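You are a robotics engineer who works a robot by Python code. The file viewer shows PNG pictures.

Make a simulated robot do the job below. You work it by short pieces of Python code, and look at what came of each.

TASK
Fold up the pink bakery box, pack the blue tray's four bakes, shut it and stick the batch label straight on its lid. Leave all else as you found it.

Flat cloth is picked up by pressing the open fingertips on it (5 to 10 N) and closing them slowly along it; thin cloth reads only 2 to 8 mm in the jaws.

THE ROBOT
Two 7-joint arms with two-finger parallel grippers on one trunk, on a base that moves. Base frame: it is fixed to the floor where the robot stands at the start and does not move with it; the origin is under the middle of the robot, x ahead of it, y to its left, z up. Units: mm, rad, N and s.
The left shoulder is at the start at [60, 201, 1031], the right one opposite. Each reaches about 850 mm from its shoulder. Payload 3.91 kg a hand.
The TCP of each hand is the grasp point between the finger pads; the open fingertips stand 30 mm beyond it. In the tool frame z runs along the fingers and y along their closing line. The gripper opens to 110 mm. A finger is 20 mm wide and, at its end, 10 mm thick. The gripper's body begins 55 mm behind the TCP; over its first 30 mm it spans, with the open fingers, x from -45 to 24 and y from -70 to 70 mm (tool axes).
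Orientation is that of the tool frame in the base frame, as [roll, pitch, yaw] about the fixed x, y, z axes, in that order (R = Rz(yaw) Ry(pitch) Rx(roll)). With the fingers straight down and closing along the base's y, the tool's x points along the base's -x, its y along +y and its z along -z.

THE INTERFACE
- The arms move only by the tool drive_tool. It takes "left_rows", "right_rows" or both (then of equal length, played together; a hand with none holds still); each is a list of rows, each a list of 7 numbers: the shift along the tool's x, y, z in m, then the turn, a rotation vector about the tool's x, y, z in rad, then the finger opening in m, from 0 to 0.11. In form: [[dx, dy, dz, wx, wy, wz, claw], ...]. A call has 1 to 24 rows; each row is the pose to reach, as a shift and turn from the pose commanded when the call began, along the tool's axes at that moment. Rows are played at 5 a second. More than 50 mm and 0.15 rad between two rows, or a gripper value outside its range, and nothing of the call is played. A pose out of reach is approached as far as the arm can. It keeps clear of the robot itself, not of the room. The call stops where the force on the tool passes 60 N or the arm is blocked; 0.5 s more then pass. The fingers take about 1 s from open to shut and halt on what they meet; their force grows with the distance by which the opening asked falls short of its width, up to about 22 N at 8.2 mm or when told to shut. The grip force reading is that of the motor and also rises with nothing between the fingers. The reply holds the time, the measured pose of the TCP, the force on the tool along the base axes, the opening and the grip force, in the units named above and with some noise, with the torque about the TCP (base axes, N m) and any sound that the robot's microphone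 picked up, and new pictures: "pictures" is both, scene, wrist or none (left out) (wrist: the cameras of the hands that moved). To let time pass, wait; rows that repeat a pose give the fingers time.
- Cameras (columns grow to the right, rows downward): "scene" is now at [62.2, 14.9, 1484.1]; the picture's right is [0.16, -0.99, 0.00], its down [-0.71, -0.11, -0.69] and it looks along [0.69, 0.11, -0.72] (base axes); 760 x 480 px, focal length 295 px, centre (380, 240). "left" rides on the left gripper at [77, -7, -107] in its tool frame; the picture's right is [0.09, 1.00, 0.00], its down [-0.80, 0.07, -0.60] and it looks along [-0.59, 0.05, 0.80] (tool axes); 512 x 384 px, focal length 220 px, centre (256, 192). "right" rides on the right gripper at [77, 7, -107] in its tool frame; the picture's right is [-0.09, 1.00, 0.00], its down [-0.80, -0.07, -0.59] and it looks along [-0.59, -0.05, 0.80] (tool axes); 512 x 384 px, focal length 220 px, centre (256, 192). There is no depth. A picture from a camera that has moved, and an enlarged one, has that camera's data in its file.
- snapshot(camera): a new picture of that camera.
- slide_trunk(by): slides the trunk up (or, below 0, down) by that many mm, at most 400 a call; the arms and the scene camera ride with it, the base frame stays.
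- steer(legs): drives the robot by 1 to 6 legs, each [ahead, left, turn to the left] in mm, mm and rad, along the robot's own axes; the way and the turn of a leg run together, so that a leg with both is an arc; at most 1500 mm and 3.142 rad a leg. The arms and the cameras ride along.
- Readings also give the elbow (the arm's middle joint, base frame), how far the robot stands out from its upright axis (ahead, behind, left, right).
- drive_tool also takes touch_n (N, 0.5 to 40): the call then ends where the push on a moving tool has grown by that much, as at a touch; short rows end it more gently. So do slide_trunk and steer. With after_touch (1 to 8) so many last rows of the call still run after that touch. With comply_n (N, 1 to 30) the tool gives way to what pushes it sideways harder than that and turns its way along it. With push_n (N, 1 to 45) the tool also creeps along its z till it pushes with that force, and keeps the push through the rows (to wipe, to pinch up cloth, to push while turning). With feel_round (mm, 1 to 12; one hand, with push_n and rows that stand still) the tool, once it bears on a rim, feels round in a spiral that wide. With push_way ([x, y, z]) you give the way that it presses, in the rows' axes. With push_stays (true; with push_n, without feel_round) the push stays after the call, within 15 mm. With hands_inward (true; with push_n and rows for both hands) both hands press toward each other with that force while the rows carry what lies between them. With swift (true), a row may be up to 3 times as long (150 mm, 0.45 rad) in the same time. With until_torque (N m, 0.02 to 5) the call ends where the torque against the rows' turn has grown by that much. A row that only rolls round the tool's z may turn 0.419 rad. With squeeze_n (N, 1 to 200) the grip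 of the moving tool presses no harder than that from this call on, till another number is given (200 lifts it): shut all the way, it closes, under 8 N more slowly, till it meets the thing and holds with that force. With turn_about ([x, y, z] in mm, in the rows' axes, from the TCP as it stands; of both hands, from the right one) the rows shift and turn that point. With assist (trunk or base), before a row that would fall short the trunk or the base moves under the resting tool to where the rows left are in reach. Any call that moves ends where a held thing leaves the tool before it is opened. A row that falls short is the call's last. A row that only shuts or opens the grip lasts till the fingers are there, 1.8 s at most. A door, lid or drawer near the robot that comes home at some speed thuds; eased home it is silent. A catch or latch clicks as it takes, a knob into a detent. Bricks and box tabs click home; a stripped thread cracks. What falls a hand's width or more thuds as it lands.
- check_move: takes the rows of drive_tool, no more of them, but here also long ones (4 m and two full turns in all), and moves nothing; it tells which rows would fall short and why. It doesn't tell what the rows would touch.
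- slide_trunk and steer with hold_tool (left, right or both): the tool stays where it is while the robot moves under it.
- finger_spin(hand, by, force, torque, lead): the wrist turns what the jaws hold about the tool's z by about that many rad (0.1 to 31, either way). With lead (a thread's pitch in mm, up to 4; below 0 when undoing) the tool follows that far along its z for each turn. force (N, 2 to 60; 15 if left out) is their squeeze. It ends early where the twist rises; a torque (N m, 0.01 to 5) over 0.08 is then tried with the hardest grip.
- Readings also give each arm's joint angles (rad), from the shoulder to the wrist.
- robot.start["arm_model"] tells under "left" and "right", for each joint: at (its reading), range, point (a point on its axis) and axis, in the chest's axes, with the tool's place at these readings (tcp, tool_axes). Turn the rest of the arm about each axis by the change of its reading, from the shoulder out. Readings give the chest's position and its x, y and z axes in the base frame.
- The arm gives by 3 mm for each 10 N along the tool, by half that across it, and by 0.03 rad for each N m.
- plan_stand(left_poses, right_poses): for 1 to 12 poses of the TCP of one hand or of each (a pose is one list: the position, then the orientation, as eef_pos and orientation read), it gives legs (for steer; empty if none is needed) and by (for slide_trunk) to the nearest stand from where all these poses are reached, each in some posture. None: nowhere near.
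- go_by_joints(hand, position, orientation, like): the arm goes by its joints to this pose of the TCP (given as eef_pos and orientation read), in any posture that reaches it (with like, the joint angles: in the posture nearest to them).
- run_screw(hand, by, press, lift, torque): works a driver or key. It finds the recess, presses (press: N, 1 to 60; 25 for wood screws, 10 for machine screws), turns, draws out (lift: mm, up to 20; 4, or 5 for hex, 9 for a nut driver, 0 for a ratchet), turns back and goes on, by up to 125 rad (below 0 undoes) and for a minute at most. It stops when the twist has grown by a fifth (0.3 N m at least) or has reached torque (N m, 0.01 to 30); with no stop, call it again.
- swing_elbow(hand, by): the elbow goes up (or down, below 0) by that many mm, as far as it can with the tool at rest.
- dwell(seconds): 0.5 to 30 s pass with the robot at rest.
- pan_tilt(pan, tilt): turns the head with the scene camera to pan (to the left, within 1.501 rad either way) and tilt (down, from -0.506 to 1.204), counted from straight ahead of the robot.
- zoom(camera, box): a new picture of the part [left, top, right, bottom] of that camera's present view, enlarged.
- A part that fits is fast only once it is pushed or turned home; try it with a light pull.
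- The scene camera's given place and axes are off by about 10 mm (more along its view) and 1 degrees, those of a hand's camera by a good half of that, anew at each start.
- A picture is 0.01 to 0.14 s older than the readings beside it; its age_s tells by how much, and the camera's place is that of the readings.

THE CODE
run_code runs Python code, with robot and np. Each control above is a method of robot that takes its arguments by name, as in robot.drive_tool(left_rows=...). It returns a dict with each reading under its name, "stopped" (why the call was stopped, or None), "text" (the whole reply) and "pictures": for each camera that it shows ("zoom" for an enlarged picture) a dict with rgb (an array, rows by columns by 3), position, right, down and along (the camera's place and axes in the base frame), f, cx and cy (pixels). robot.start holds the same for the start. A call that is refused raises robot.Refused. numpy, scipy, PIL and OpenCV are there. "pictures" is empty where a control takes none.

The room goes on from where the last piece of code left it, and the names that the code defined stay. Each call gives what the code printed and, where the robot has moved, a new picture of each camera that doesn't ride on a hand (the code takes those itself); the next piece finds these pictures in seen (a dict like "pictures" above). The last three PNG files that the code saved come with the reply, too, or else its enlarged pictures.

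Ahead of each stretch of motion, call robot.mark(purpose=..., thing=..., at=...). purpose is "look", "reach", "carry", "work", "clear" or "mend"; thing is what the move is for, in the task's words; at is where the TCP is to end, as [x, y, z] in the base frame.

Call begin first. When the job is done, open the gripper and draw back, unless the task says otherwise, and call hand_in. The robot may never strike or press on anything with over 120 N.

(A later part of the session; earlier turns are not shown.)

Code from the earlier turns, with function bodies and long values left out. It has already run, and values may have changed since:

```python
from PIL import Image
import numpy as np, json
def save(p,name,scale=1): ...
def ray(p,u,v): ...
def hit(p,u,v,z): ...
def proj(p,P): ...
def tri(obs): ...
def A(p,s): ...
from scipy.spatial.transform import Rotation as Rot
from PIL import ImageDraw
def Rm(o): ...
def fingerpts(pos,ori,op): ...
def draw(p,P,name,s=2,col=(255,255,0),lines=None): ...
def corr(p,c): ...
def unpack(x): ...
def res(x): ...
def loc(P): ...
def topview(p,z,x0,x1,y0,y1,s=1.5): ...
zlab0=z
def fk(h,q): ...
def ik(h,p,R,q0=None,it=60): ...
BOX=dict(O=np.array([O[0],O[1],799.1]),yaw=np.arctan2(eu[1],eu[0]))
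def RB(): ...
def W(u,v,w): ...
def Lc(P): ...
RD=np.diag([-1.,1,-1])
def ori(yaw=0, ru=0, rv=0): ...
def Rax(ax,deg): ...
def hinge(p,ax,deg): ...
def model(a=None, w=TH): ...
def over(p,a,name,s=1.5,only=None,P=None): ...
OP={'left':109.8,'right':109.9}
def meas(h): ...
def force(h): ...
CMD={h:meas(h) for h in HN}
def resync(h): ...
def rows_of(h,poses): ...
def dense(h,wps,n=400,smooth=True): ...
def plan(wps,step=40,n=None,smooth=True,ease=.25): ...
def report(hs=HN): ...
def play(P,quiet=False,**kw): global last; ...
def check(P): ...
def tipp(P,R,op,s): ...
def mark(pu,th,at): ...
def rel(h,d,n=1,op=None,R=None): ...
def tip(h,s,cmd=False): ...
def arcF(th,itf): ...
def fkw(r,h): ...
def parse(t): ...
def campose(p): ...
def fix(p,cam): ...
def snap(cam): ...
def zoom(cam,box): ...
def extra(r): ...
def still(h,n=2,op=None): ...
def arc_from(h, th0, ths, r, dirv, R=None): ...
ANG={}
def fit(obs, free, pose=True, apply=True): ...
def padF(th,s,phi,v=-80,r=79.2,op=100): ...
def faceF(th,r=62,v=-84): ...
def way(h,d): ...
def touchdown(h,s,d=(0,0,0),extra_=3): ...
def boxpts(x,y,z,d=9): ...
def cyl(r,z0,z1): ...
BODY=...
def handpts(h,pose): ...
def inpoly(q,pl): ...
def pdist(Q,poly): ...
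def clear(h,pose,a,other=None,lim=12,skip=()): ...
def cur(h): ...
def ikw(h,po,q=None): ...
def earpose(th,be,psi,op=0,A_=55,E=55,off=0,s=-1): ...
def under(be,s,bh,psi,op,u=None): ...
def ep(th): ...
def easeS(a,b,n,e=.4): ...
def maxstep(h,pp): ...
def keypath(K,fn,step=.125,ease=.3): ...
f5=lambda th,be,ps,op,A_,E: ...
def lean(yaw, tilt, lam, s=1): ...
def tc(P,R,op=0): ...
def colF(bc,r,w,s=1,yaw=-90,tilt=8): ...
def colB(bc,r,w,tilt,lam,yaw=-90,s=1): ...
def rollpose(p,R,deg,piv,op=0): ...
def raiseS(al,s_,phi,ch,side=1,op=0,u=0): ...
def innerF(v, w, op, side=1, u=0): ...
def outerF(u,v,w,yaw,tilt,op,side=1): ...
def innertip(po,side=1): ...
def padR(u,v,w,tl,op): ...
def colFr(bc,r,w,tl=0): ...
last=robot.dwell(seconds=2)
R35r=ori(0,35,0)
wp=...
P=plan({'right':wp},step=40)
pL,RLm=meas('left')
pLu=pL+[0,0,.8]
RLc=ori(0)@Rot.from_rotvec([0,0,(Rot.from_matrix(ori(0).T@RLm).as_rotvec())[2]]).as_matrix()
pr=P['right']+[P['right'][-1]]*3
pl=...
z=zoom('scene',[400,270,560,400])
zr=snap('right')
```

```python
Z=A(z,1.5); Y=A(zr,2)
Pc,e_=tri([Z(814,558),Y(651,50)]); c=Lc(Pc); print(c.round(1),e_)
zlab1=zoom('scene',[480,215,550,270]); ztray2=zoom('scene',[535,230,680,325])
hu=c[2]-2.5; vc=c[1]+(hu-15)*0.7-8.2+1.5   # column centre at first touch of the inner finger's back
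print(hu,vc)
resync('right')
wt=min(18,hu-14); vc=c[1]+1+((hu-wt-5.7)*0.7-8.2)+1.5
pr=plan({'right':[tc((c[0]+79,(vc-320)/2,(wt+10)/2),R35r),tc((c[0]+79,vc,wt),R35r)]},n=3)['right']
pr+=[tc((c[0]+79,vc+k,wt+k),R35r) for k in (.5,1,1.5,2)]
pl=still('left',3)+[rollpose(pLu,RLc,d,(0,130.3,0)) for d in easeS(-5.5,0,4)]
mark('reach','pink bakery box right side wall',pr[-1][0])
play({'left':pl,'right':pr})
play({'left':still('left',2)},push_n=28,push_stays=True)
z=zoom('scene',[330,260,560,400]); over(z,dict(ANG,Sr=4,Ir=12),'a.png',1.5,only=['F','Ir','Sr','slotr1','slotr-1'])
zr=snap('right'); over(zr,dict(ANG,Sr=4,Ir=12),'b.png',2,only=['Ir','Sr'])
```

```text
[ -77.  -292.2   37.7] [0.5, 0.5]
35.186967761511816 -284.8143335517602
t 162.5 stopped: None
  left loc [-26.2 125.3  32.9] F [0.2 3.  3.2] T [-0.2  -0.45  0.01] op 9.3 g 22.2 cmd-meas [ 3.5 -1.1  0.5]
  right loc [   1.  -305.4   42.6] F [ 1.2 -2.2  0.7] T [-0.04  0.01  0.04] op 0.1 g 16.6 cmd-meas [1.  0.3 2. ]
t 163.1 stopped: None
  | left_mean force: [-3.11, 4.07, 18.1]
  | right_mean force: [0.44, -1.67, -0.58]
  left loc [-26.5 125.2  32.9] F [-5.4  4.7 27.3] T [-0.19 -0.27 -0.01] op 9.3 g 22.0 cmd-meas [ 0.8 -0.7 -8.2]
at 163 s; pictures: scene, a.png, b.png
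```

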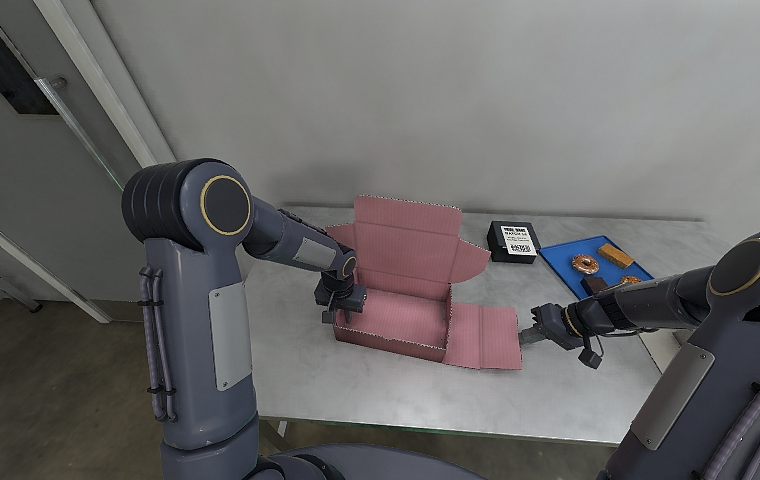

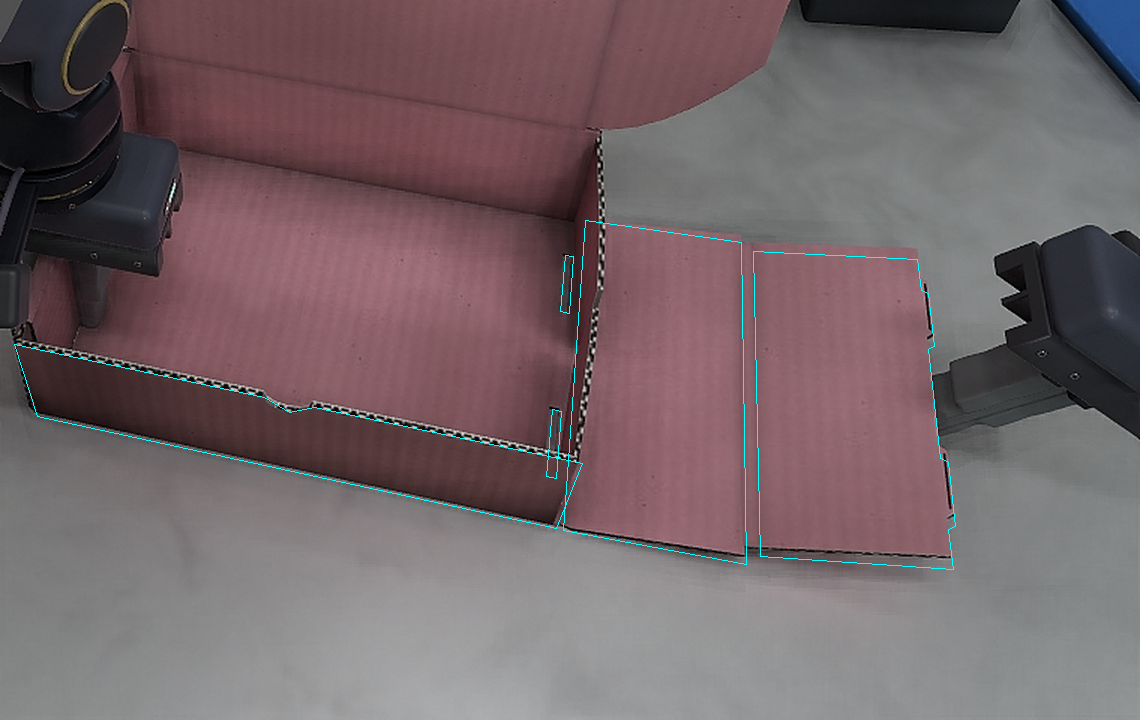

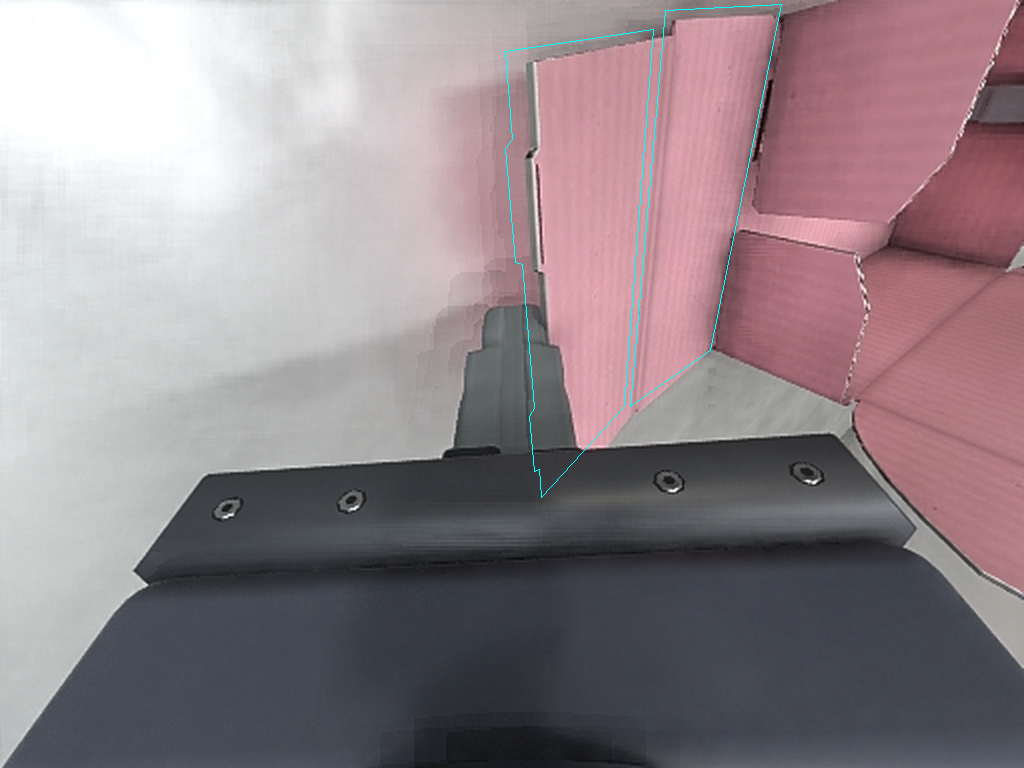

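```python
Z=A(z,1.5); Y=A(zr,2); ANG.update(Sr=5,Ir=12,EBr=85,EFr=85)
fit([(*Z(950,556),'Ir',1),(*Z(916,248),'Ir',10),(*Z(744,554),'Sr',1),(*Z(742,236),'Sr',2),(*Y(538,62),'Ir',1),(*Y(676,20),'Sr',1),(*Z(577,459),'F',1),(*Z(263,393),'F',4),(*Z(313,402),'F',2),(*Z(37,413),'F',6),(*Z(555,524),'F',0)],['Sr','Ir','F'])
resync('right'); print(Lc(CMD['right'][0]),Lc(raiseS(12,10,35,165,-1)[0]))
wp=[raiseS(*k,side=-1) for k in [(20,16,35,163),(30,21,34,161),(45,25,27,159),(58,26,19,158),(72,28,10,158),(85,30,3,158)]]
wp+=[innerF(*k,side=-1) for k in [(124,124,14),(105,117,36),(88,109,60),(74,100,80),(68,94,86)]]
P=plan({'right':wp},step=22,ease=.3); print(len(P['right']),maxstep('right',P['right'])); check(P)
mark('work','pink bakery box right side wall',P['right'][-1][0])
play(P); report(['left'])
a=dict(ANG,Sr=87,Ir=84)
z=zoom('scene',[380,260,500,380]); over(z,a,'a.png',1.5,only=['F','Ir','Sr'])
zr=snap('right'); over(zr,a,'b.png',2,only=['Ir','Sr'])
```

```text
shift [ 2.7  0.8 -0. ] {'Sr': 6.3, 'Ir': 12.6, 'F': 85.5} res [0.6 0.8 0.9 1.4 0.6 0.7 1.1 0.2 0.4 0.9 0.5]
[  -2.08  -306.308   42.858] [  -0.    -310.317   44.98 ]
16 (np.float64(19.291591126665804), 0.07194557334660309)
16 rows; every row is in reach
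t 166.9 stopped: None
  right loc [   0.3 -120.4  124.4] F [-0.2 -2.1  2.3] T [-0.    0.01  0.01] op 85.7 g 0.2 cmd-meas [-0.3 -0.6 -0.4]
  left loc [-29.  124.   32.9] F [-4.1  2.7 29. ] T [-0.13  0.26 -0.04] op 9.3 g 21.9 cmd-meas [ 0.7 -0.7 -8.2]
at 167 s; pictures: scene, a.png, b.png
```

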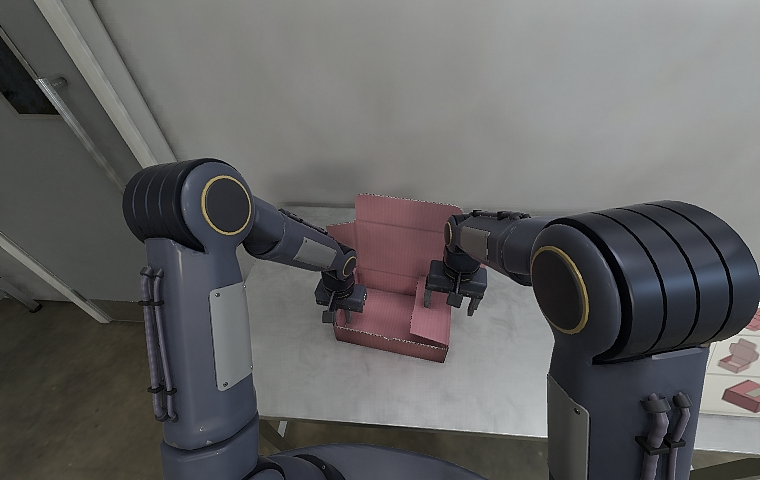

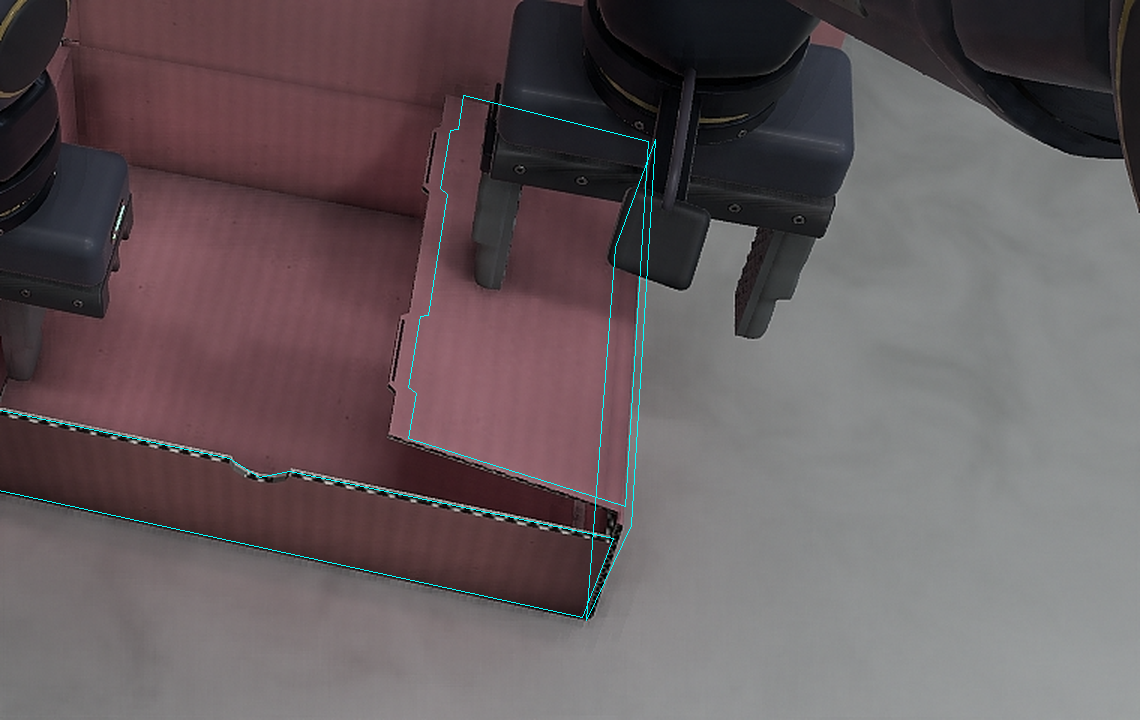

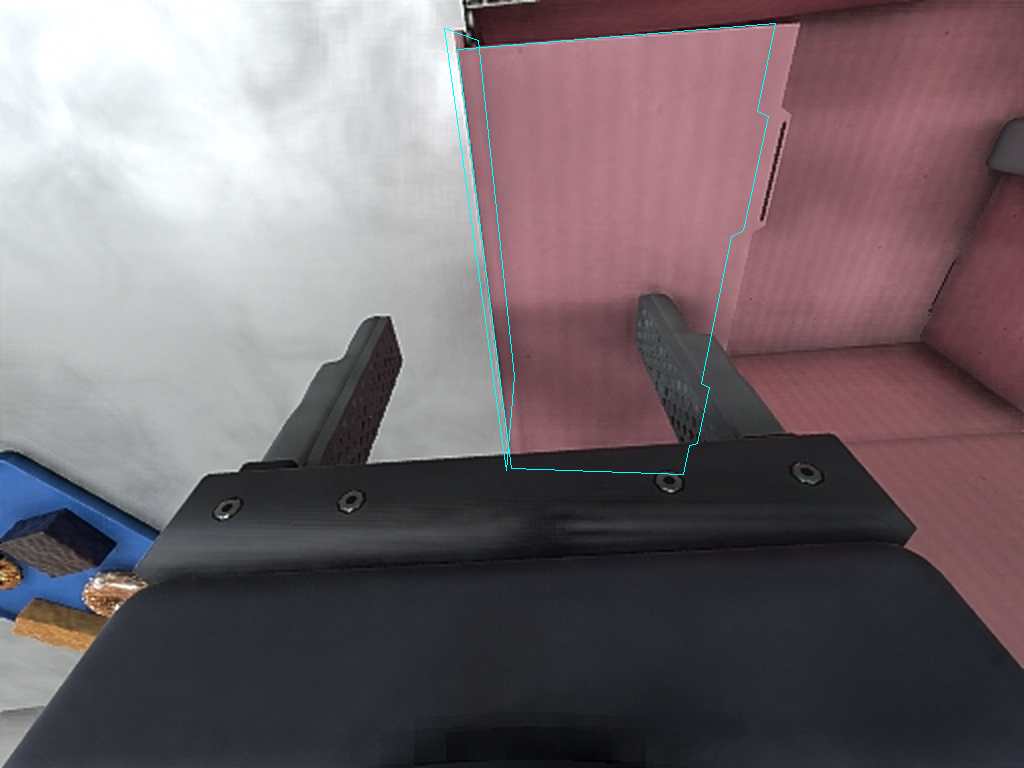

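```python
def strad(vi,vo,w,side=-1,u=0): return tc((u,side*(vi+vo)/2,w),ori(0),vo-vi)
resync('right')
P=plan({'right':[strad(76,148,82),strad(77,134,66),strad(83,131.6,44),strad(91,131.3,26),strad(99,131.3,13),strad(102,131.3,9.5)]},step=13,ease=.2)
pp=P['right']+[tc((0,-v,9),ori(0),op) for v,op in [(119,22),(121.5,0),(123.5,0),(125,0),(125.3,0)]]
mark('work','pink bakery box right inner wall (tabs)',pp[-1][0])
play({'right':pp},squeeze_n=200); report(['left'])
z=zoom('scene',[400,290,480,370]); save(z,'a.png',1.5)
zr=zoom('right',[170,0,370,170]); save(zr,'b.png',2)
```

```text
t 170.3 stopped: None
  right loc [  -0.6 -121.7   44.8] F [-1.5  6.4 14.9] T [ 0.45  0.01 -0.06] op 17.9 g 17.0 cmd-meas [ 0.6 -3.6 -5.8]
  left loc [-28.9 123.9  32.9] F [-3.1  2.  28.6] T [-0.15 -0.14  0.  ] op 9.3 g 22.7 cmd-meas [ 0.6 -0.6 -8.2]
at 171 s; pictures: scene, a.png, b.png
```

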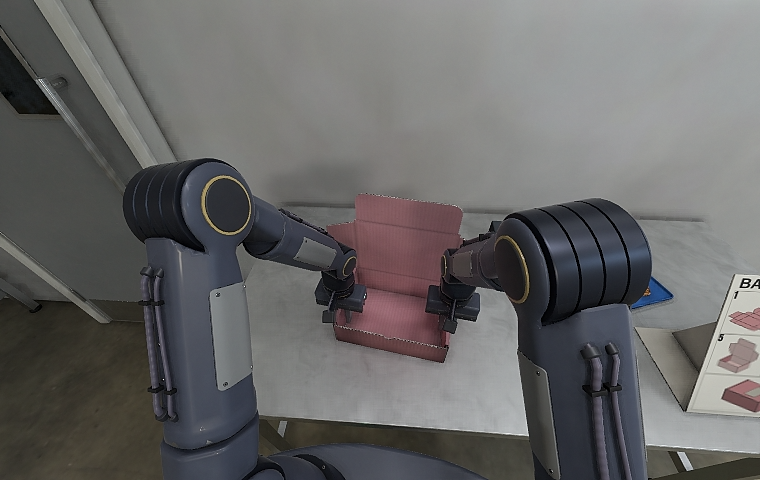

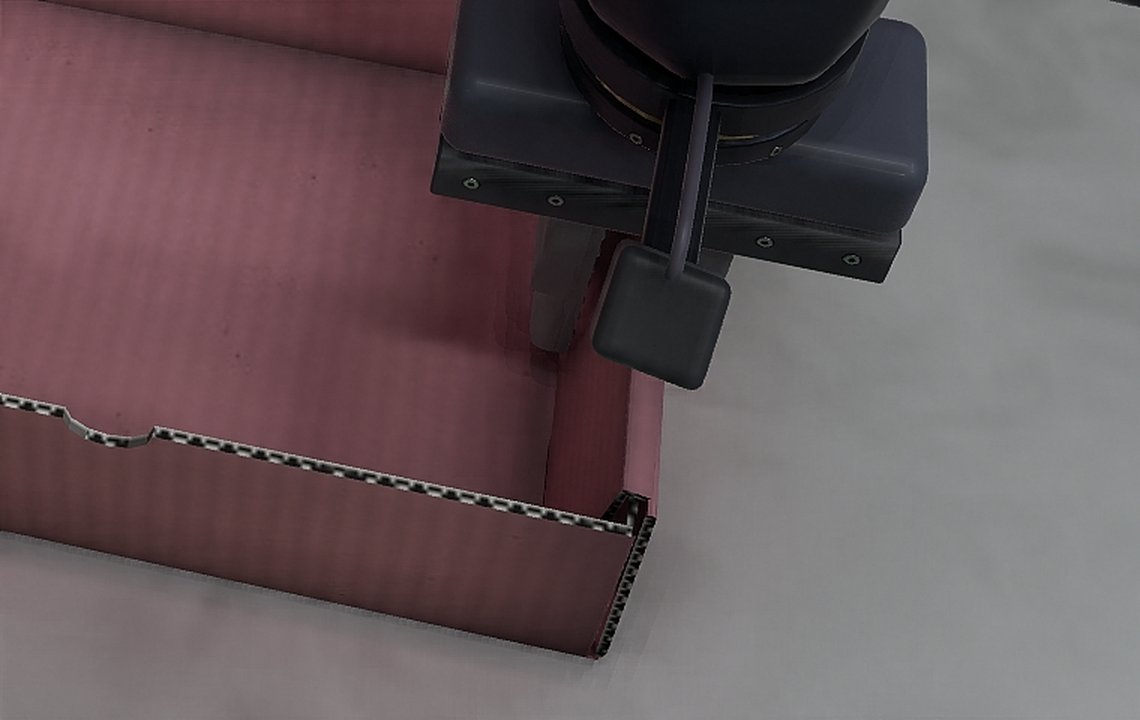

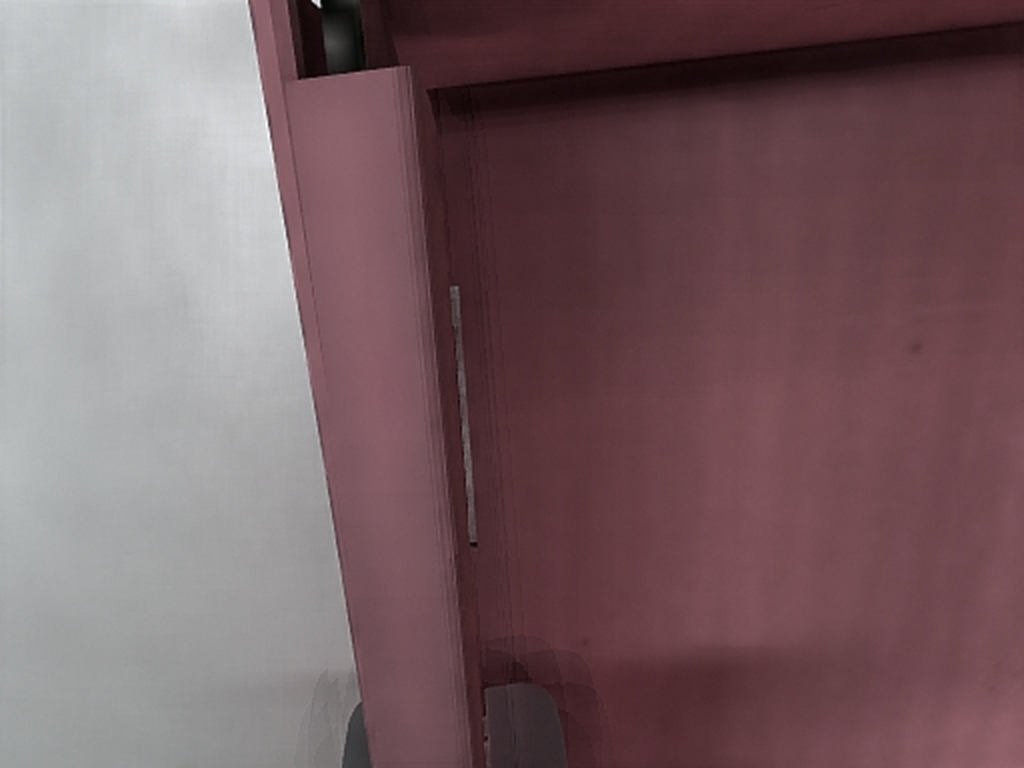

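```python
mark('work','pink bakery box right inner wall (tabs)',W(0,-125,33))
play({'right':still('right',4)},push_n=36); print(tip('right',1)); report(['left'])
z=zoom('scene',[400,290,480,370]); save(z,'a.png',1.5)
zr=zoom('right',[170,0,370,170]); save(zr,'b.png',2)
```

```text
t 172.1 stopped: None
  | left_mean force: [-2.34, 2.87, 26.84]
  | right_mean force: [-2.32, -2.17, 22.55]
  | heard: click, click
  right loc [  -0.1 -127.    35.5] F [-1.3 -2.3 24.5] T [-0.09 -0.01 -0.01] op 9.5 g 21.5 cmd-meas [ 0.3  0.3 -7.4]
[   0.278 -127.016    5.503]
  left loc [-28.8 123.9  32.9] F [-2.   2.7 27.7] T [-0.13 -0.11  0.  ] op 9.3 g 22.3 cmd-meas [ 0.5 -0.6 -8.2]
at 172 s; pictures: scene, a.png, b.png
```

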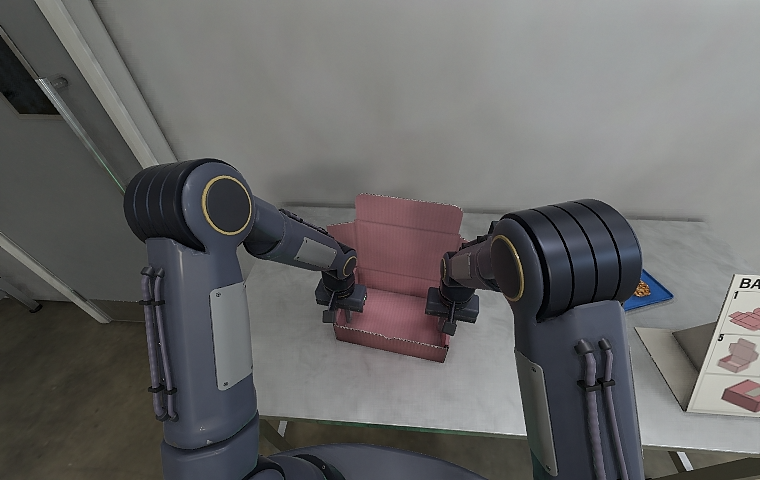

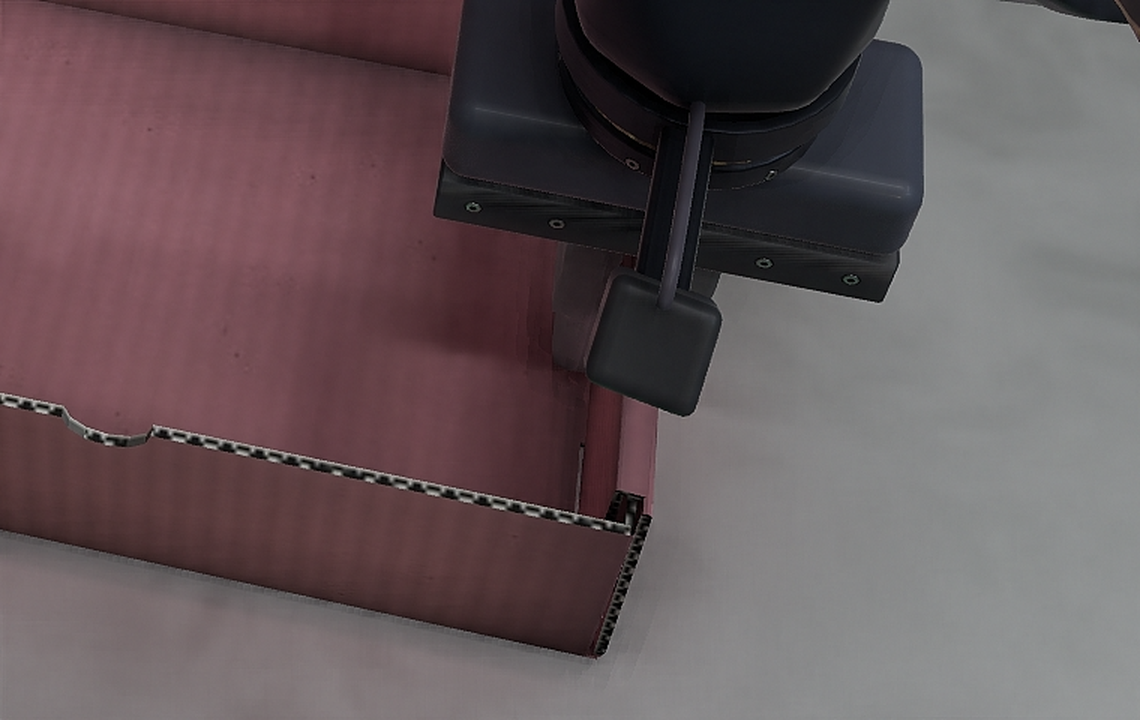

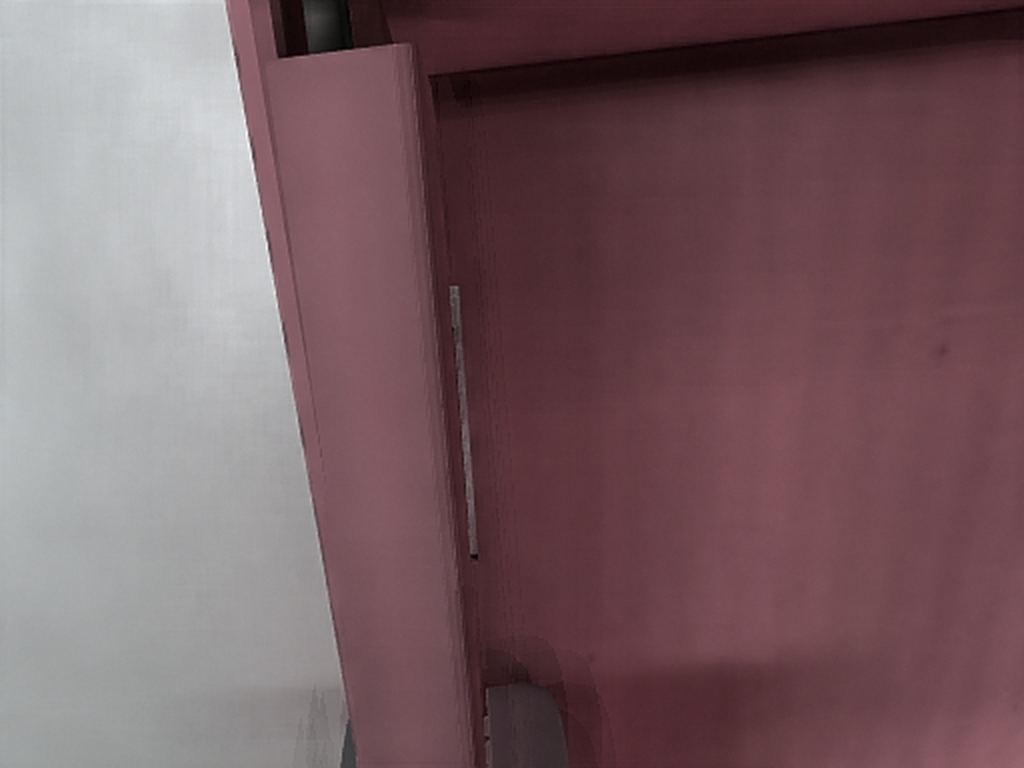

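```python
ANG.update(Sr=90,Ir=180,EFr=90,EBr=90,F=86,B=90)
save(ztray2,'a.png',1.5); save(zlab1,'b.png',1.5)
im=Image.fromarray(topview(ztray2,815,700,1060,-520,-130,2.5)); d=ImageDraw.Draw(im)
for x in range(750,1060,50): d.line([0,(1060-x)*2.5,10,(1060-x)*2.5],fill='yellow'); d.text((12,(1060-x)*2.5-5),str(x),fill='yellow')
for y in range(-500,-130,50): d.line([(-130-y)*2.5,0,(-130-y)*2.5,10],fill='yellow'); d.text(((-130-y)*2.5,12),str(y),fill='yellow')
im.save('c.png'); print(BOX)
```

```text
{'O': array([666.959, 277.927, 800.6  ]), 'yaw': np.float64(-0.164951004587928)}
at 172 s; pictures: a.png, b.png, c.png
```

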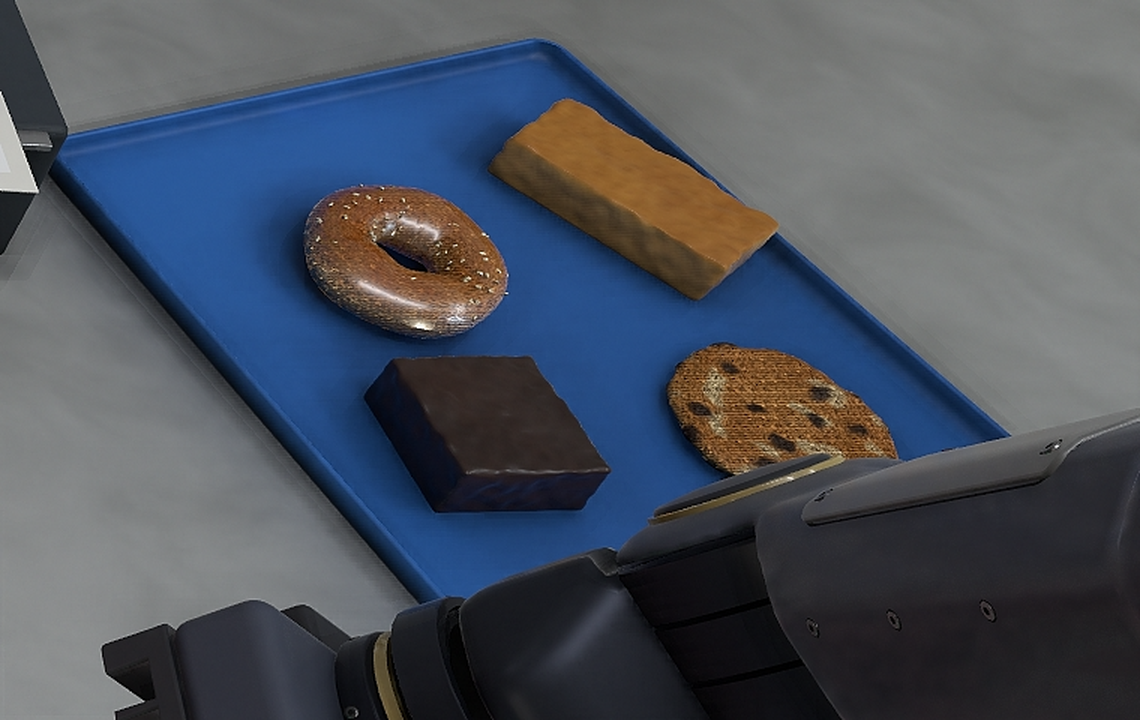

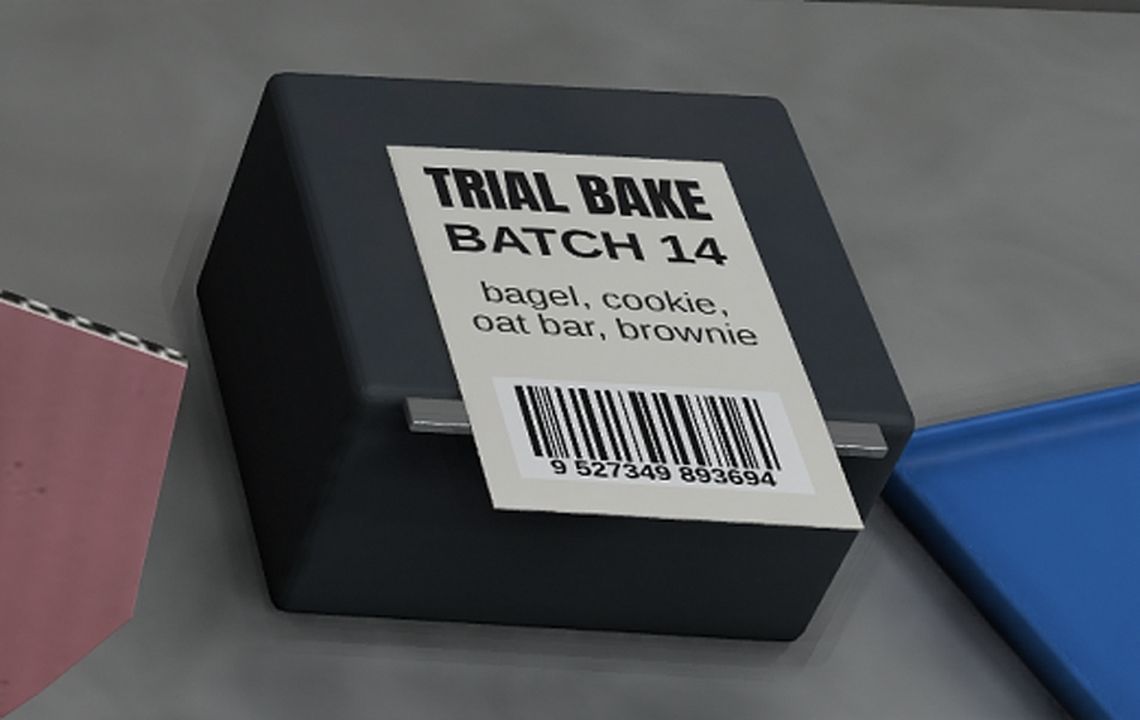

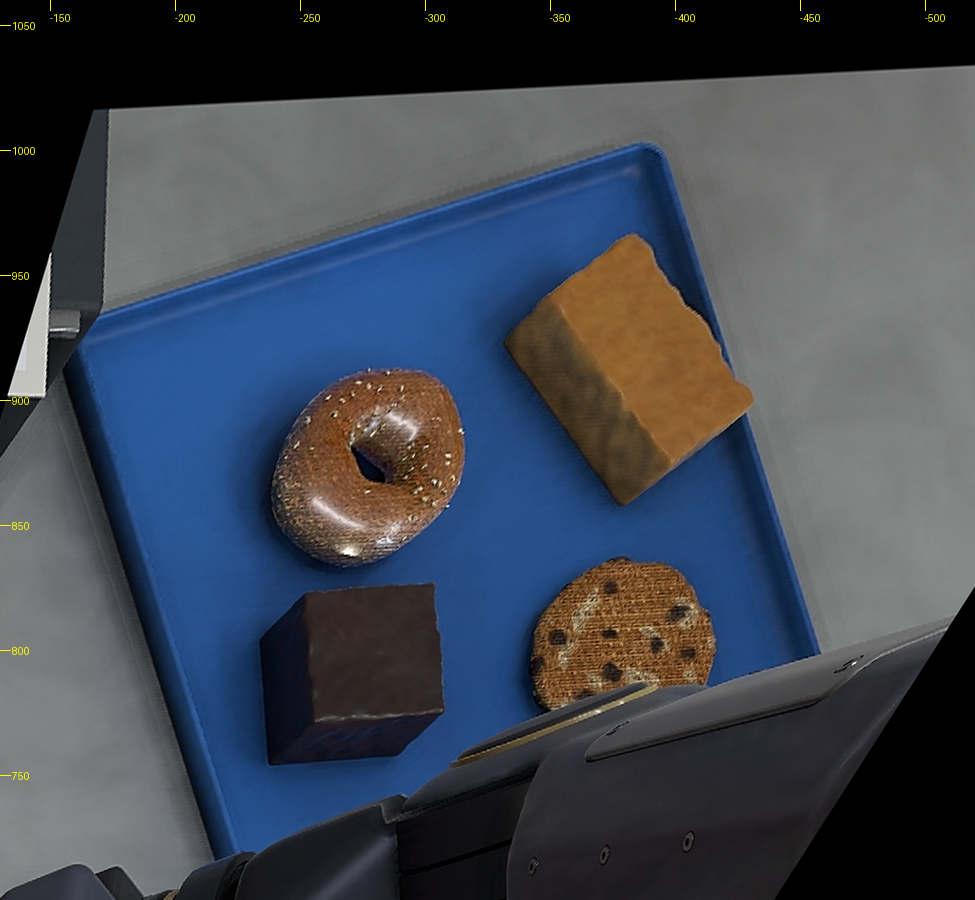

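```python
def oriB(yaw=0,tilt=0):  # base frame; tilt: lean toward the camera side about the closing line
    return Rax('z',yaw)@Rax('y',-tilt)@RD
S=snap('scene'); 
Zt=A(zoom('scene',[620,260,760,420]),1.5); save(Zt(0,0)[0],'a.png',1.5)
Zl0,Zl1=A(fix(zlab0,'scene') if False else zlab0,1.5),A(zlab1,1.5)
LAB=[tri([Zl0(*a),Zl1(*b)]) for a,b in (((389,181),(387,146)),((703,212),(722,163)),((700,506),(864,528)),((361,467),(495,508)))]
for l in LAB: print(l[0].round(1),l[1])
by=np.degrees(BOX['yaw'])
tests=[((905,-378,850),oriB(36,12)),((868,-275,838),oriB(0,10)),((790,-270,838),oriB(0,10)),((802,-379,835),oriB(0,10)),(W(40,52,35),oriB(by,10)),(W(-35,52,35),oriB(by,10)),(W(-33,-48,40),oriB(by+90,12)),(W(30,52,140),oriB(by,10)),((905,-378,960),oriB(36,12))]
for (bx,by_,bh) in [(235,90,.1),(235,60,.1),(225,70,.15),(235,70,0)]:
    Rz=Rax('z',np.degrees(bh)); out=[]
    for p,R in tests:
        q,e_,er,Js=ik('right',Rz.T@(np.array(p)-[bx,by_,1031]),Rz.T@R); out.append((round(e_),float(round(q[3],2))))
    print((bx,by_,bh),out)
```

```text
[961.7 -37.1 875.1] [0.3, 0.3]
[ 959.5 -112.8  875.4] [0.5, 0.5]
[ 845.7 -109.6  874.1] [0.3, 0.3]
[847.6 -33.8 874.3] [0.5, 0.5]
(235, 90, 0.1) [(0, 0.47), (0, 1.15), (0, 1.52), (0, 1.24), (0, 1.02), (0, 1.22), (0, 1.71), (0, 0.98), (0, 0.25)]
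(235, 60, 0.1) [(0, 0.63), (0, 1.19), (0, 1.56), (0, 1.32), (0, 0.86), (0, 1.08), (0, 1.62), (0, 0.82), (0, 0.48)]
(225, 70, 0.15) [(0, 0.55), (0, 1.17), (0, 1.54), (0, 1.28), (0, 0.94), (0, 1.14), (0, 1.66), (0, 0.9), (0, 0.39)]
(235, 70, 0) [(0, 0.39), (0, 1.08), (0, 1.48), (0, 1.22), (0, 0.78), (0, 1.03), (0, 1.57), (0, 0.74), (1, 0.08)]
at 172 s; pictures: a.png
```

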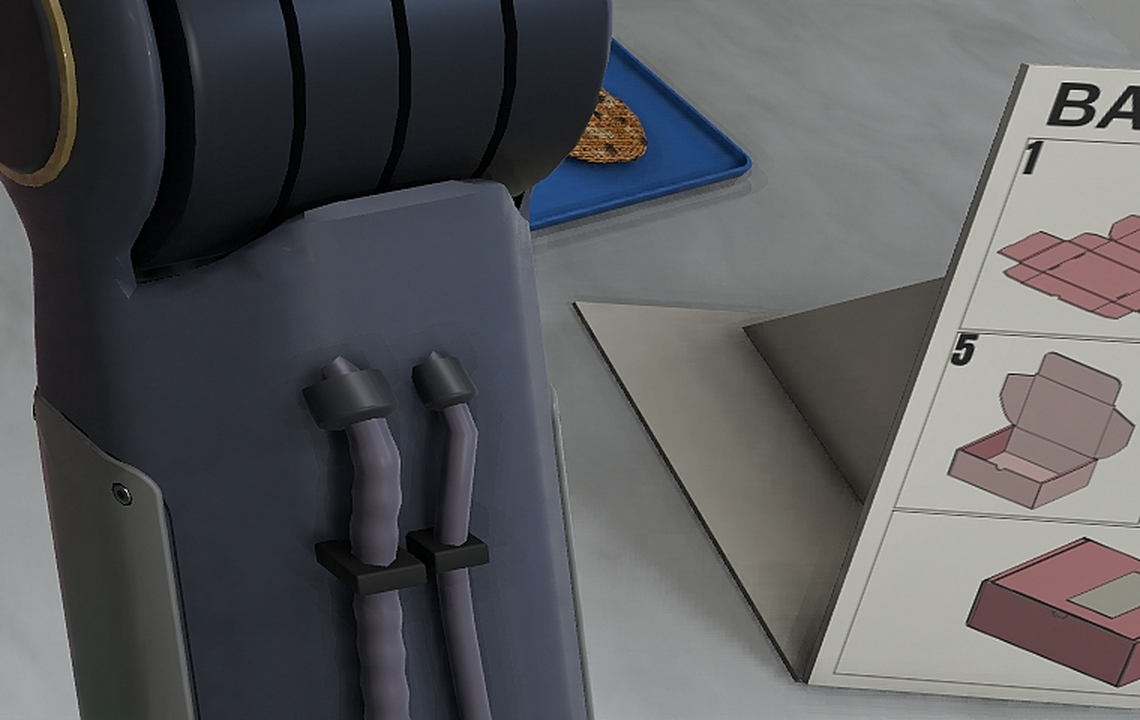

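```python
import inspect
p=snap('scene'); save(p,'s.png',2)
```

```text
at 172 s; pictures: s.png
```

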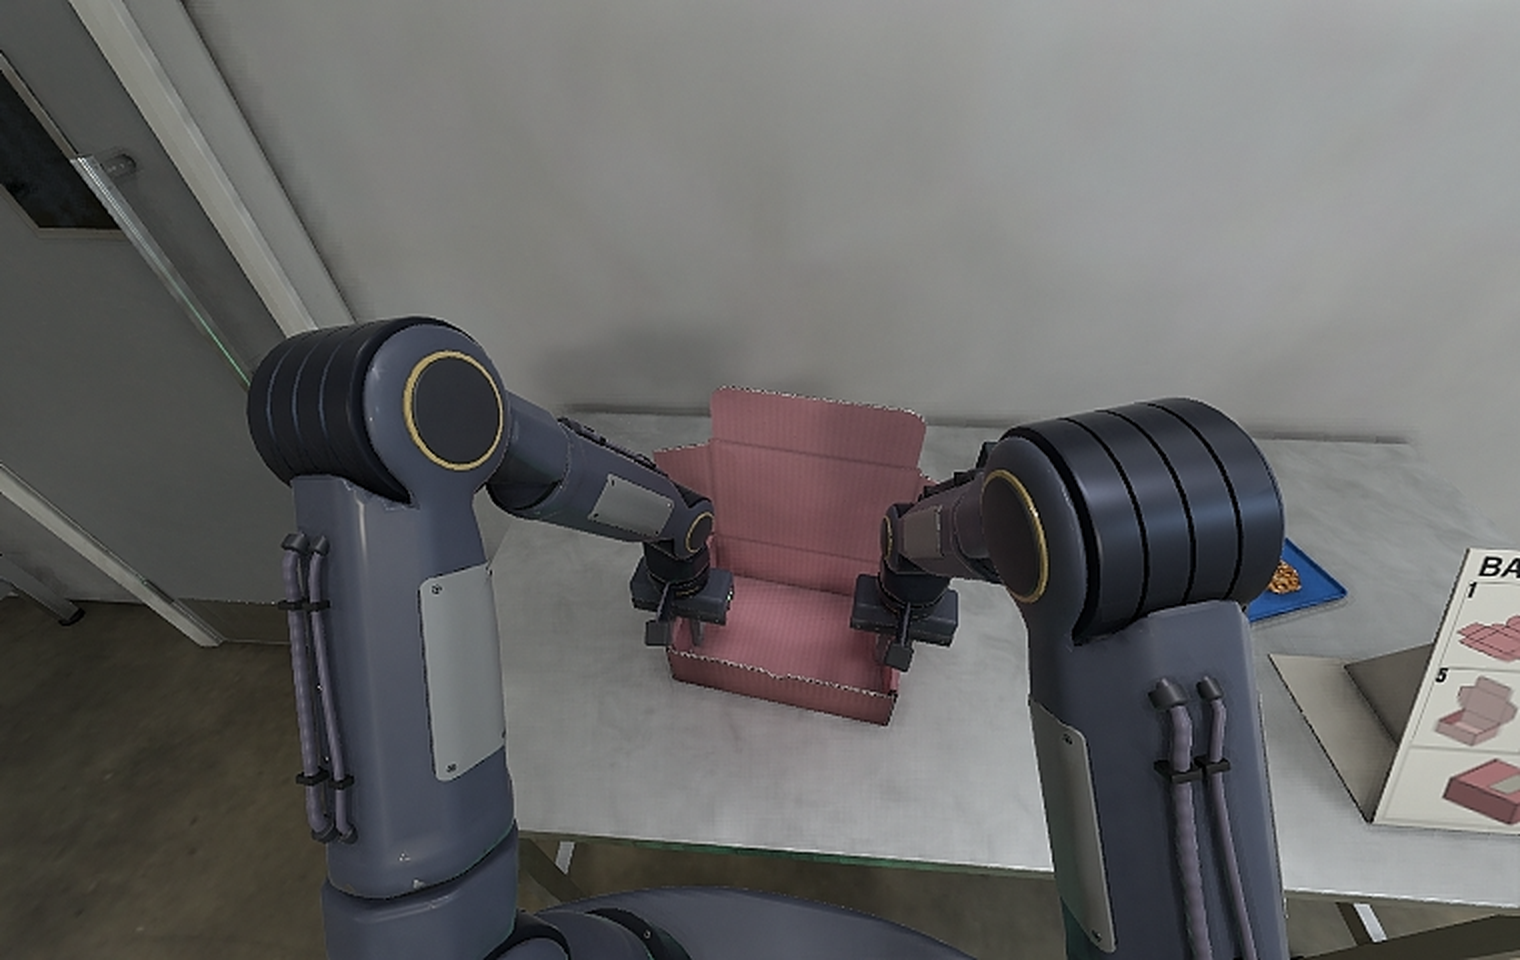

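```python
resync('left'); resync('right')
pl,Rl=meas('left'); pr,Rr=meas('right')
def Tbase(x,y,a):
    T=np.eye(4); T[:3,:3]=Rot.from_euler('z',a).as_matrix(); T[:2,3]=[x,y]; return T
B0=last['robot x, y, heading']; STAND=(232,65,0.12)
Tm=Tbase(*STAND)@np.linalg.inv(Tbase(*B0))
for P_ in ([620,680,1000],[600,60,1000],[620,560,980],[640,20,980]):
    print(P_,(Tm@np.r_[P_,1])[:3].round(0),Lc((Tm@np.r_[P_,1])[:3]).round(0))
z=zoom('scene',(620,240,760,440)); save(z,'z.png',1.5)
print({k:(v.min(0),v.max(0)) for k,v in BODY['right'].items()})
pL=snap('left'); pR=snap('right'); save(pL,'l.png',1.6); save(pR,'r.png',1.6)
```

```text
[620, 680, 1000] [ 548.  550. 1000.] [-162.  248.  199.]
[600, 60, 1000] [ 666.  -59. 1000.] [  54. -333.  199.]
[620, 560, 980] [574. 433. 980.] [-117.  137.  179.]
[640, 20, 980] [714. -89. 980.] [ 106. -355.  179.]
{'body': (array([ -46.,  -56., -125.]), array([ 24.,  56., -55.])), 'wrist': (array([ -56.,  -56., -255.]), array([  56.,   56., -105.])), 'cam': (array([  30.,  -12., -142.]), array([ 108.,   26., -100.]))}
at 172 s; pictures: z.png, l.png, r.png
```

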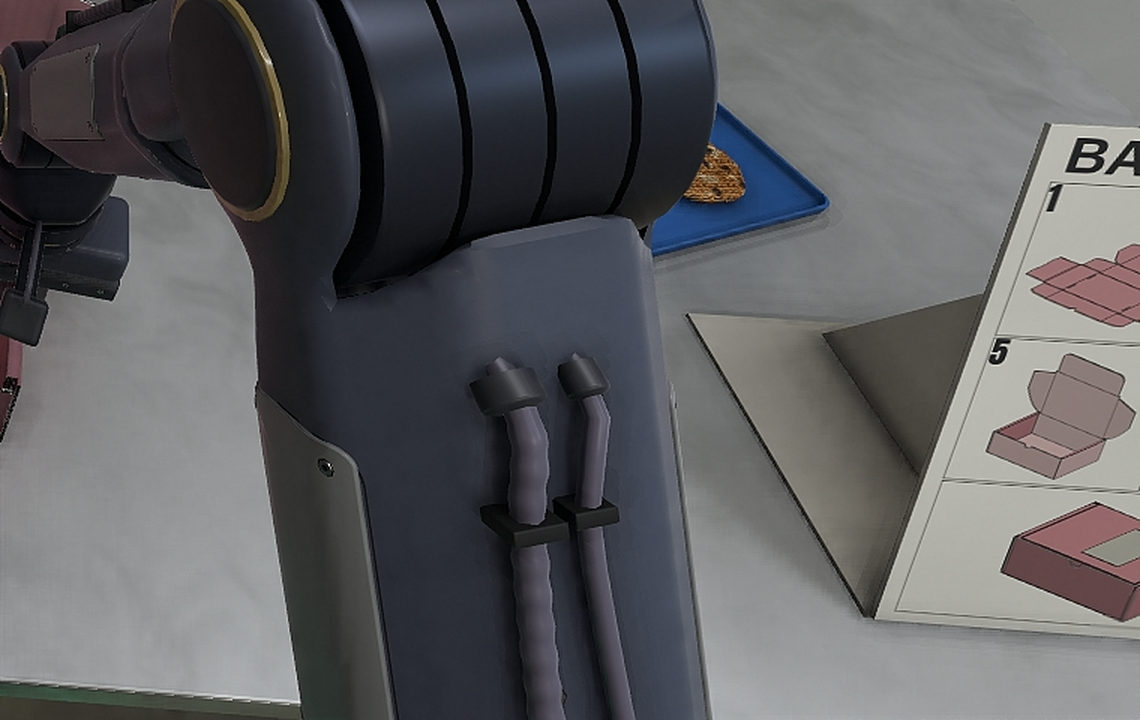

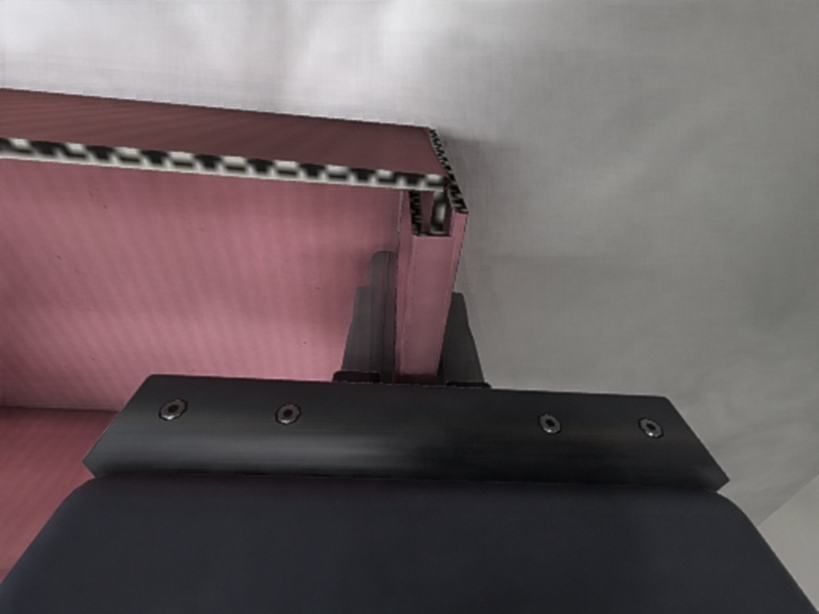

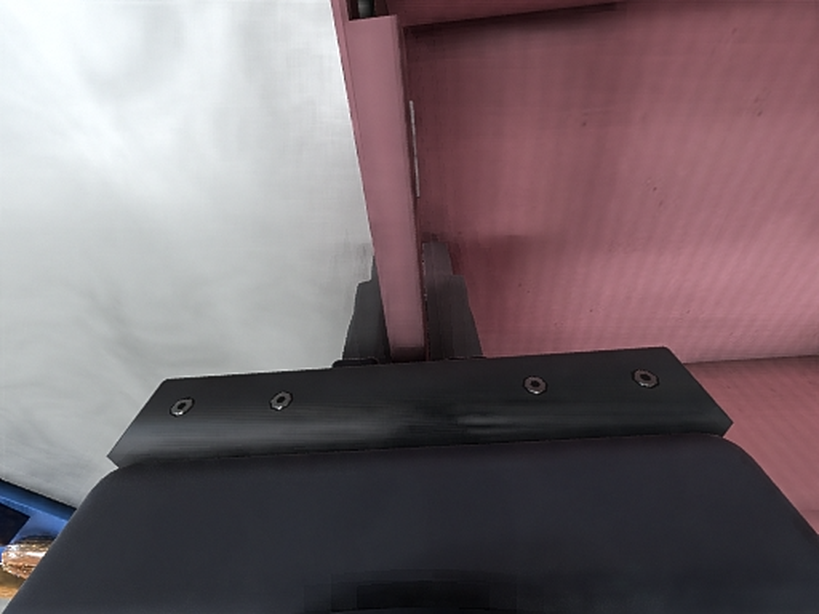

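```python
a_=A(z,1.5); c0=hit(*a_(875,617),800.6); c1=hit(*a_(1140,637),800.6); print('card',c0.round(0),c1.round(0))
e_=(c1-c0)/np.linalg.norm(c1-c0); d_=ray(*a_(1045,125)); t_=((c0-z['position'])@e_)/(d_@e_); print('card top',(z['position']+t_*d_).round(0))
R0=ori(0)
P1={'left':[(pl+[0,0,0.5],Rl,0),(pl+[0,0,1],Rl,30),(pl+[0,0,1],Rl,30)],'right':[(pr+[0,0,0.5],Rr,0),(pr+[0,0,1],Rr,30),(pr+[0,0,1],Rr,30)]}
sv=dict(CMD); so=dict(OP)
for h in P1: CMD[h]=P1[h][-1][:2]; OP[h]=30
P2=plan({'left':[(pl+[0,0,60],Rl,30),(pl+[0,0,115],Rl,30),(np.array([640,520,990.]),R0,30),(np.array([620,660,1000.]),R0,30)],
         'right':[(pr+[0,0,60],Rr,30),(pr+[0,0,115],Rr,30),(np.array([625,105,985.]),R0,45),(np.array([600,60,1000.]),R0,60)]},step=35)
for h in P2:
    print(h,[ (Lc(p[0]).round(0).tolist()) for p in P2[h]])
CMD.update(sv); OP.update(so)
PP={h:P1[h]+P2[h] for h in P1}
check(PP)
for h in PP: print(h,maxstep(h,PP[h]),[clear(h,q,ANG,lim=8) for q in PP[h][5:]])
```

```text
card [ 490. -323.  801.] [ 488. -464.  801.]
card top [ 640. -326. 1058.]
left [[-29.0, 124.0, 55.0], [-29.0, 124.0, 77.0], [-29.0, 124.0, 101.0], [-29.0, 124.0, 129.0], [-30.0, 129.0, 158.0], [-40.0, 156.0, 172.0], [-51.0, 187.0, 181.0], [-61.0, 219.0, 187.0], [-71.0, 250.0, 191.0], [-81.0, 279.0, 195.0], [-89.0, 305.0, 197.0], [-96.0, 328.0, 198.0], [-103.0, 349.0, 199.0], [-109.0, 369.0, 199.0]]
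right [[-0.0, -127.0, 49.0], [-0.0, -127.0, 62.0], [-0.0, -127.0, 77.0], [-0.0, -127.0, 94.0], [-0.0, -127.0, 112.0], [-0.0, -127.0, 132.0], [-0.0, -127.0, 153.0], [-3.0, -141.0, 167.0], [-8.0, -158.0, 176.0], [-12.0, -174.0, 183.0], [-17.0, -189.0, 189.0], [-21.0, -202.0, 194.0], [-26.0, -214.0, 197.0], [-30.0, -226.0, 199.0]]
17 rows; every row is in reach
left (np.float64(34.078183753617), 0.0007966319450789159) [[], [], [], [], [], [], [], [], [], [], [], []]
right (np.float64(20.589400606818558), 0.004832384193098351) [[], [], [], [], [], [], [], [], [], [], [], []]
at 172 s; pictures: scene
```

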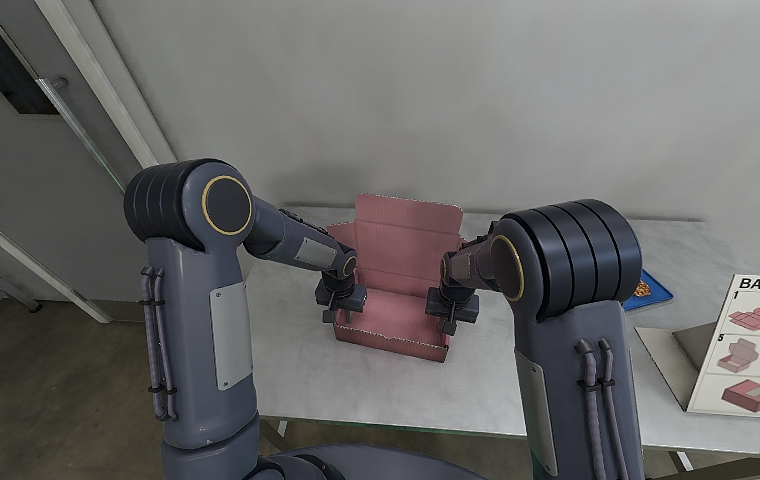

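```python
mark('clear','pink bakery box',PP['right'][-1][0])
play(PP,pictures='none')
p=snap('scene'); z=zoom('scene',(290,170,510,380)); over(z,ANG,'z.png',1.5,only=['F','B','L','T','Wl','Wr','Sl','Sr','Il','Ir']); save(z,'z0.png',1.5)
```

```text
t 177.0 stopped: None
  left loc [-107.1  366.4  199. ] F [ 0.5 -0.9  0. ] T [0.03 0.06 0.  ] op 30.3 g 0.1 cmd-meas [-2.   2.8  0.4]
  right loc [ -27.3 -224.6  198.6] F [ 0.2  0.8 -0.1] T [ 0.   -0.02  0.02] op 60.1 g 0.1 cmd-meas [-3.  -1.4  0.8]
at 177 s; pictures: scene, z.png, z0.png
```

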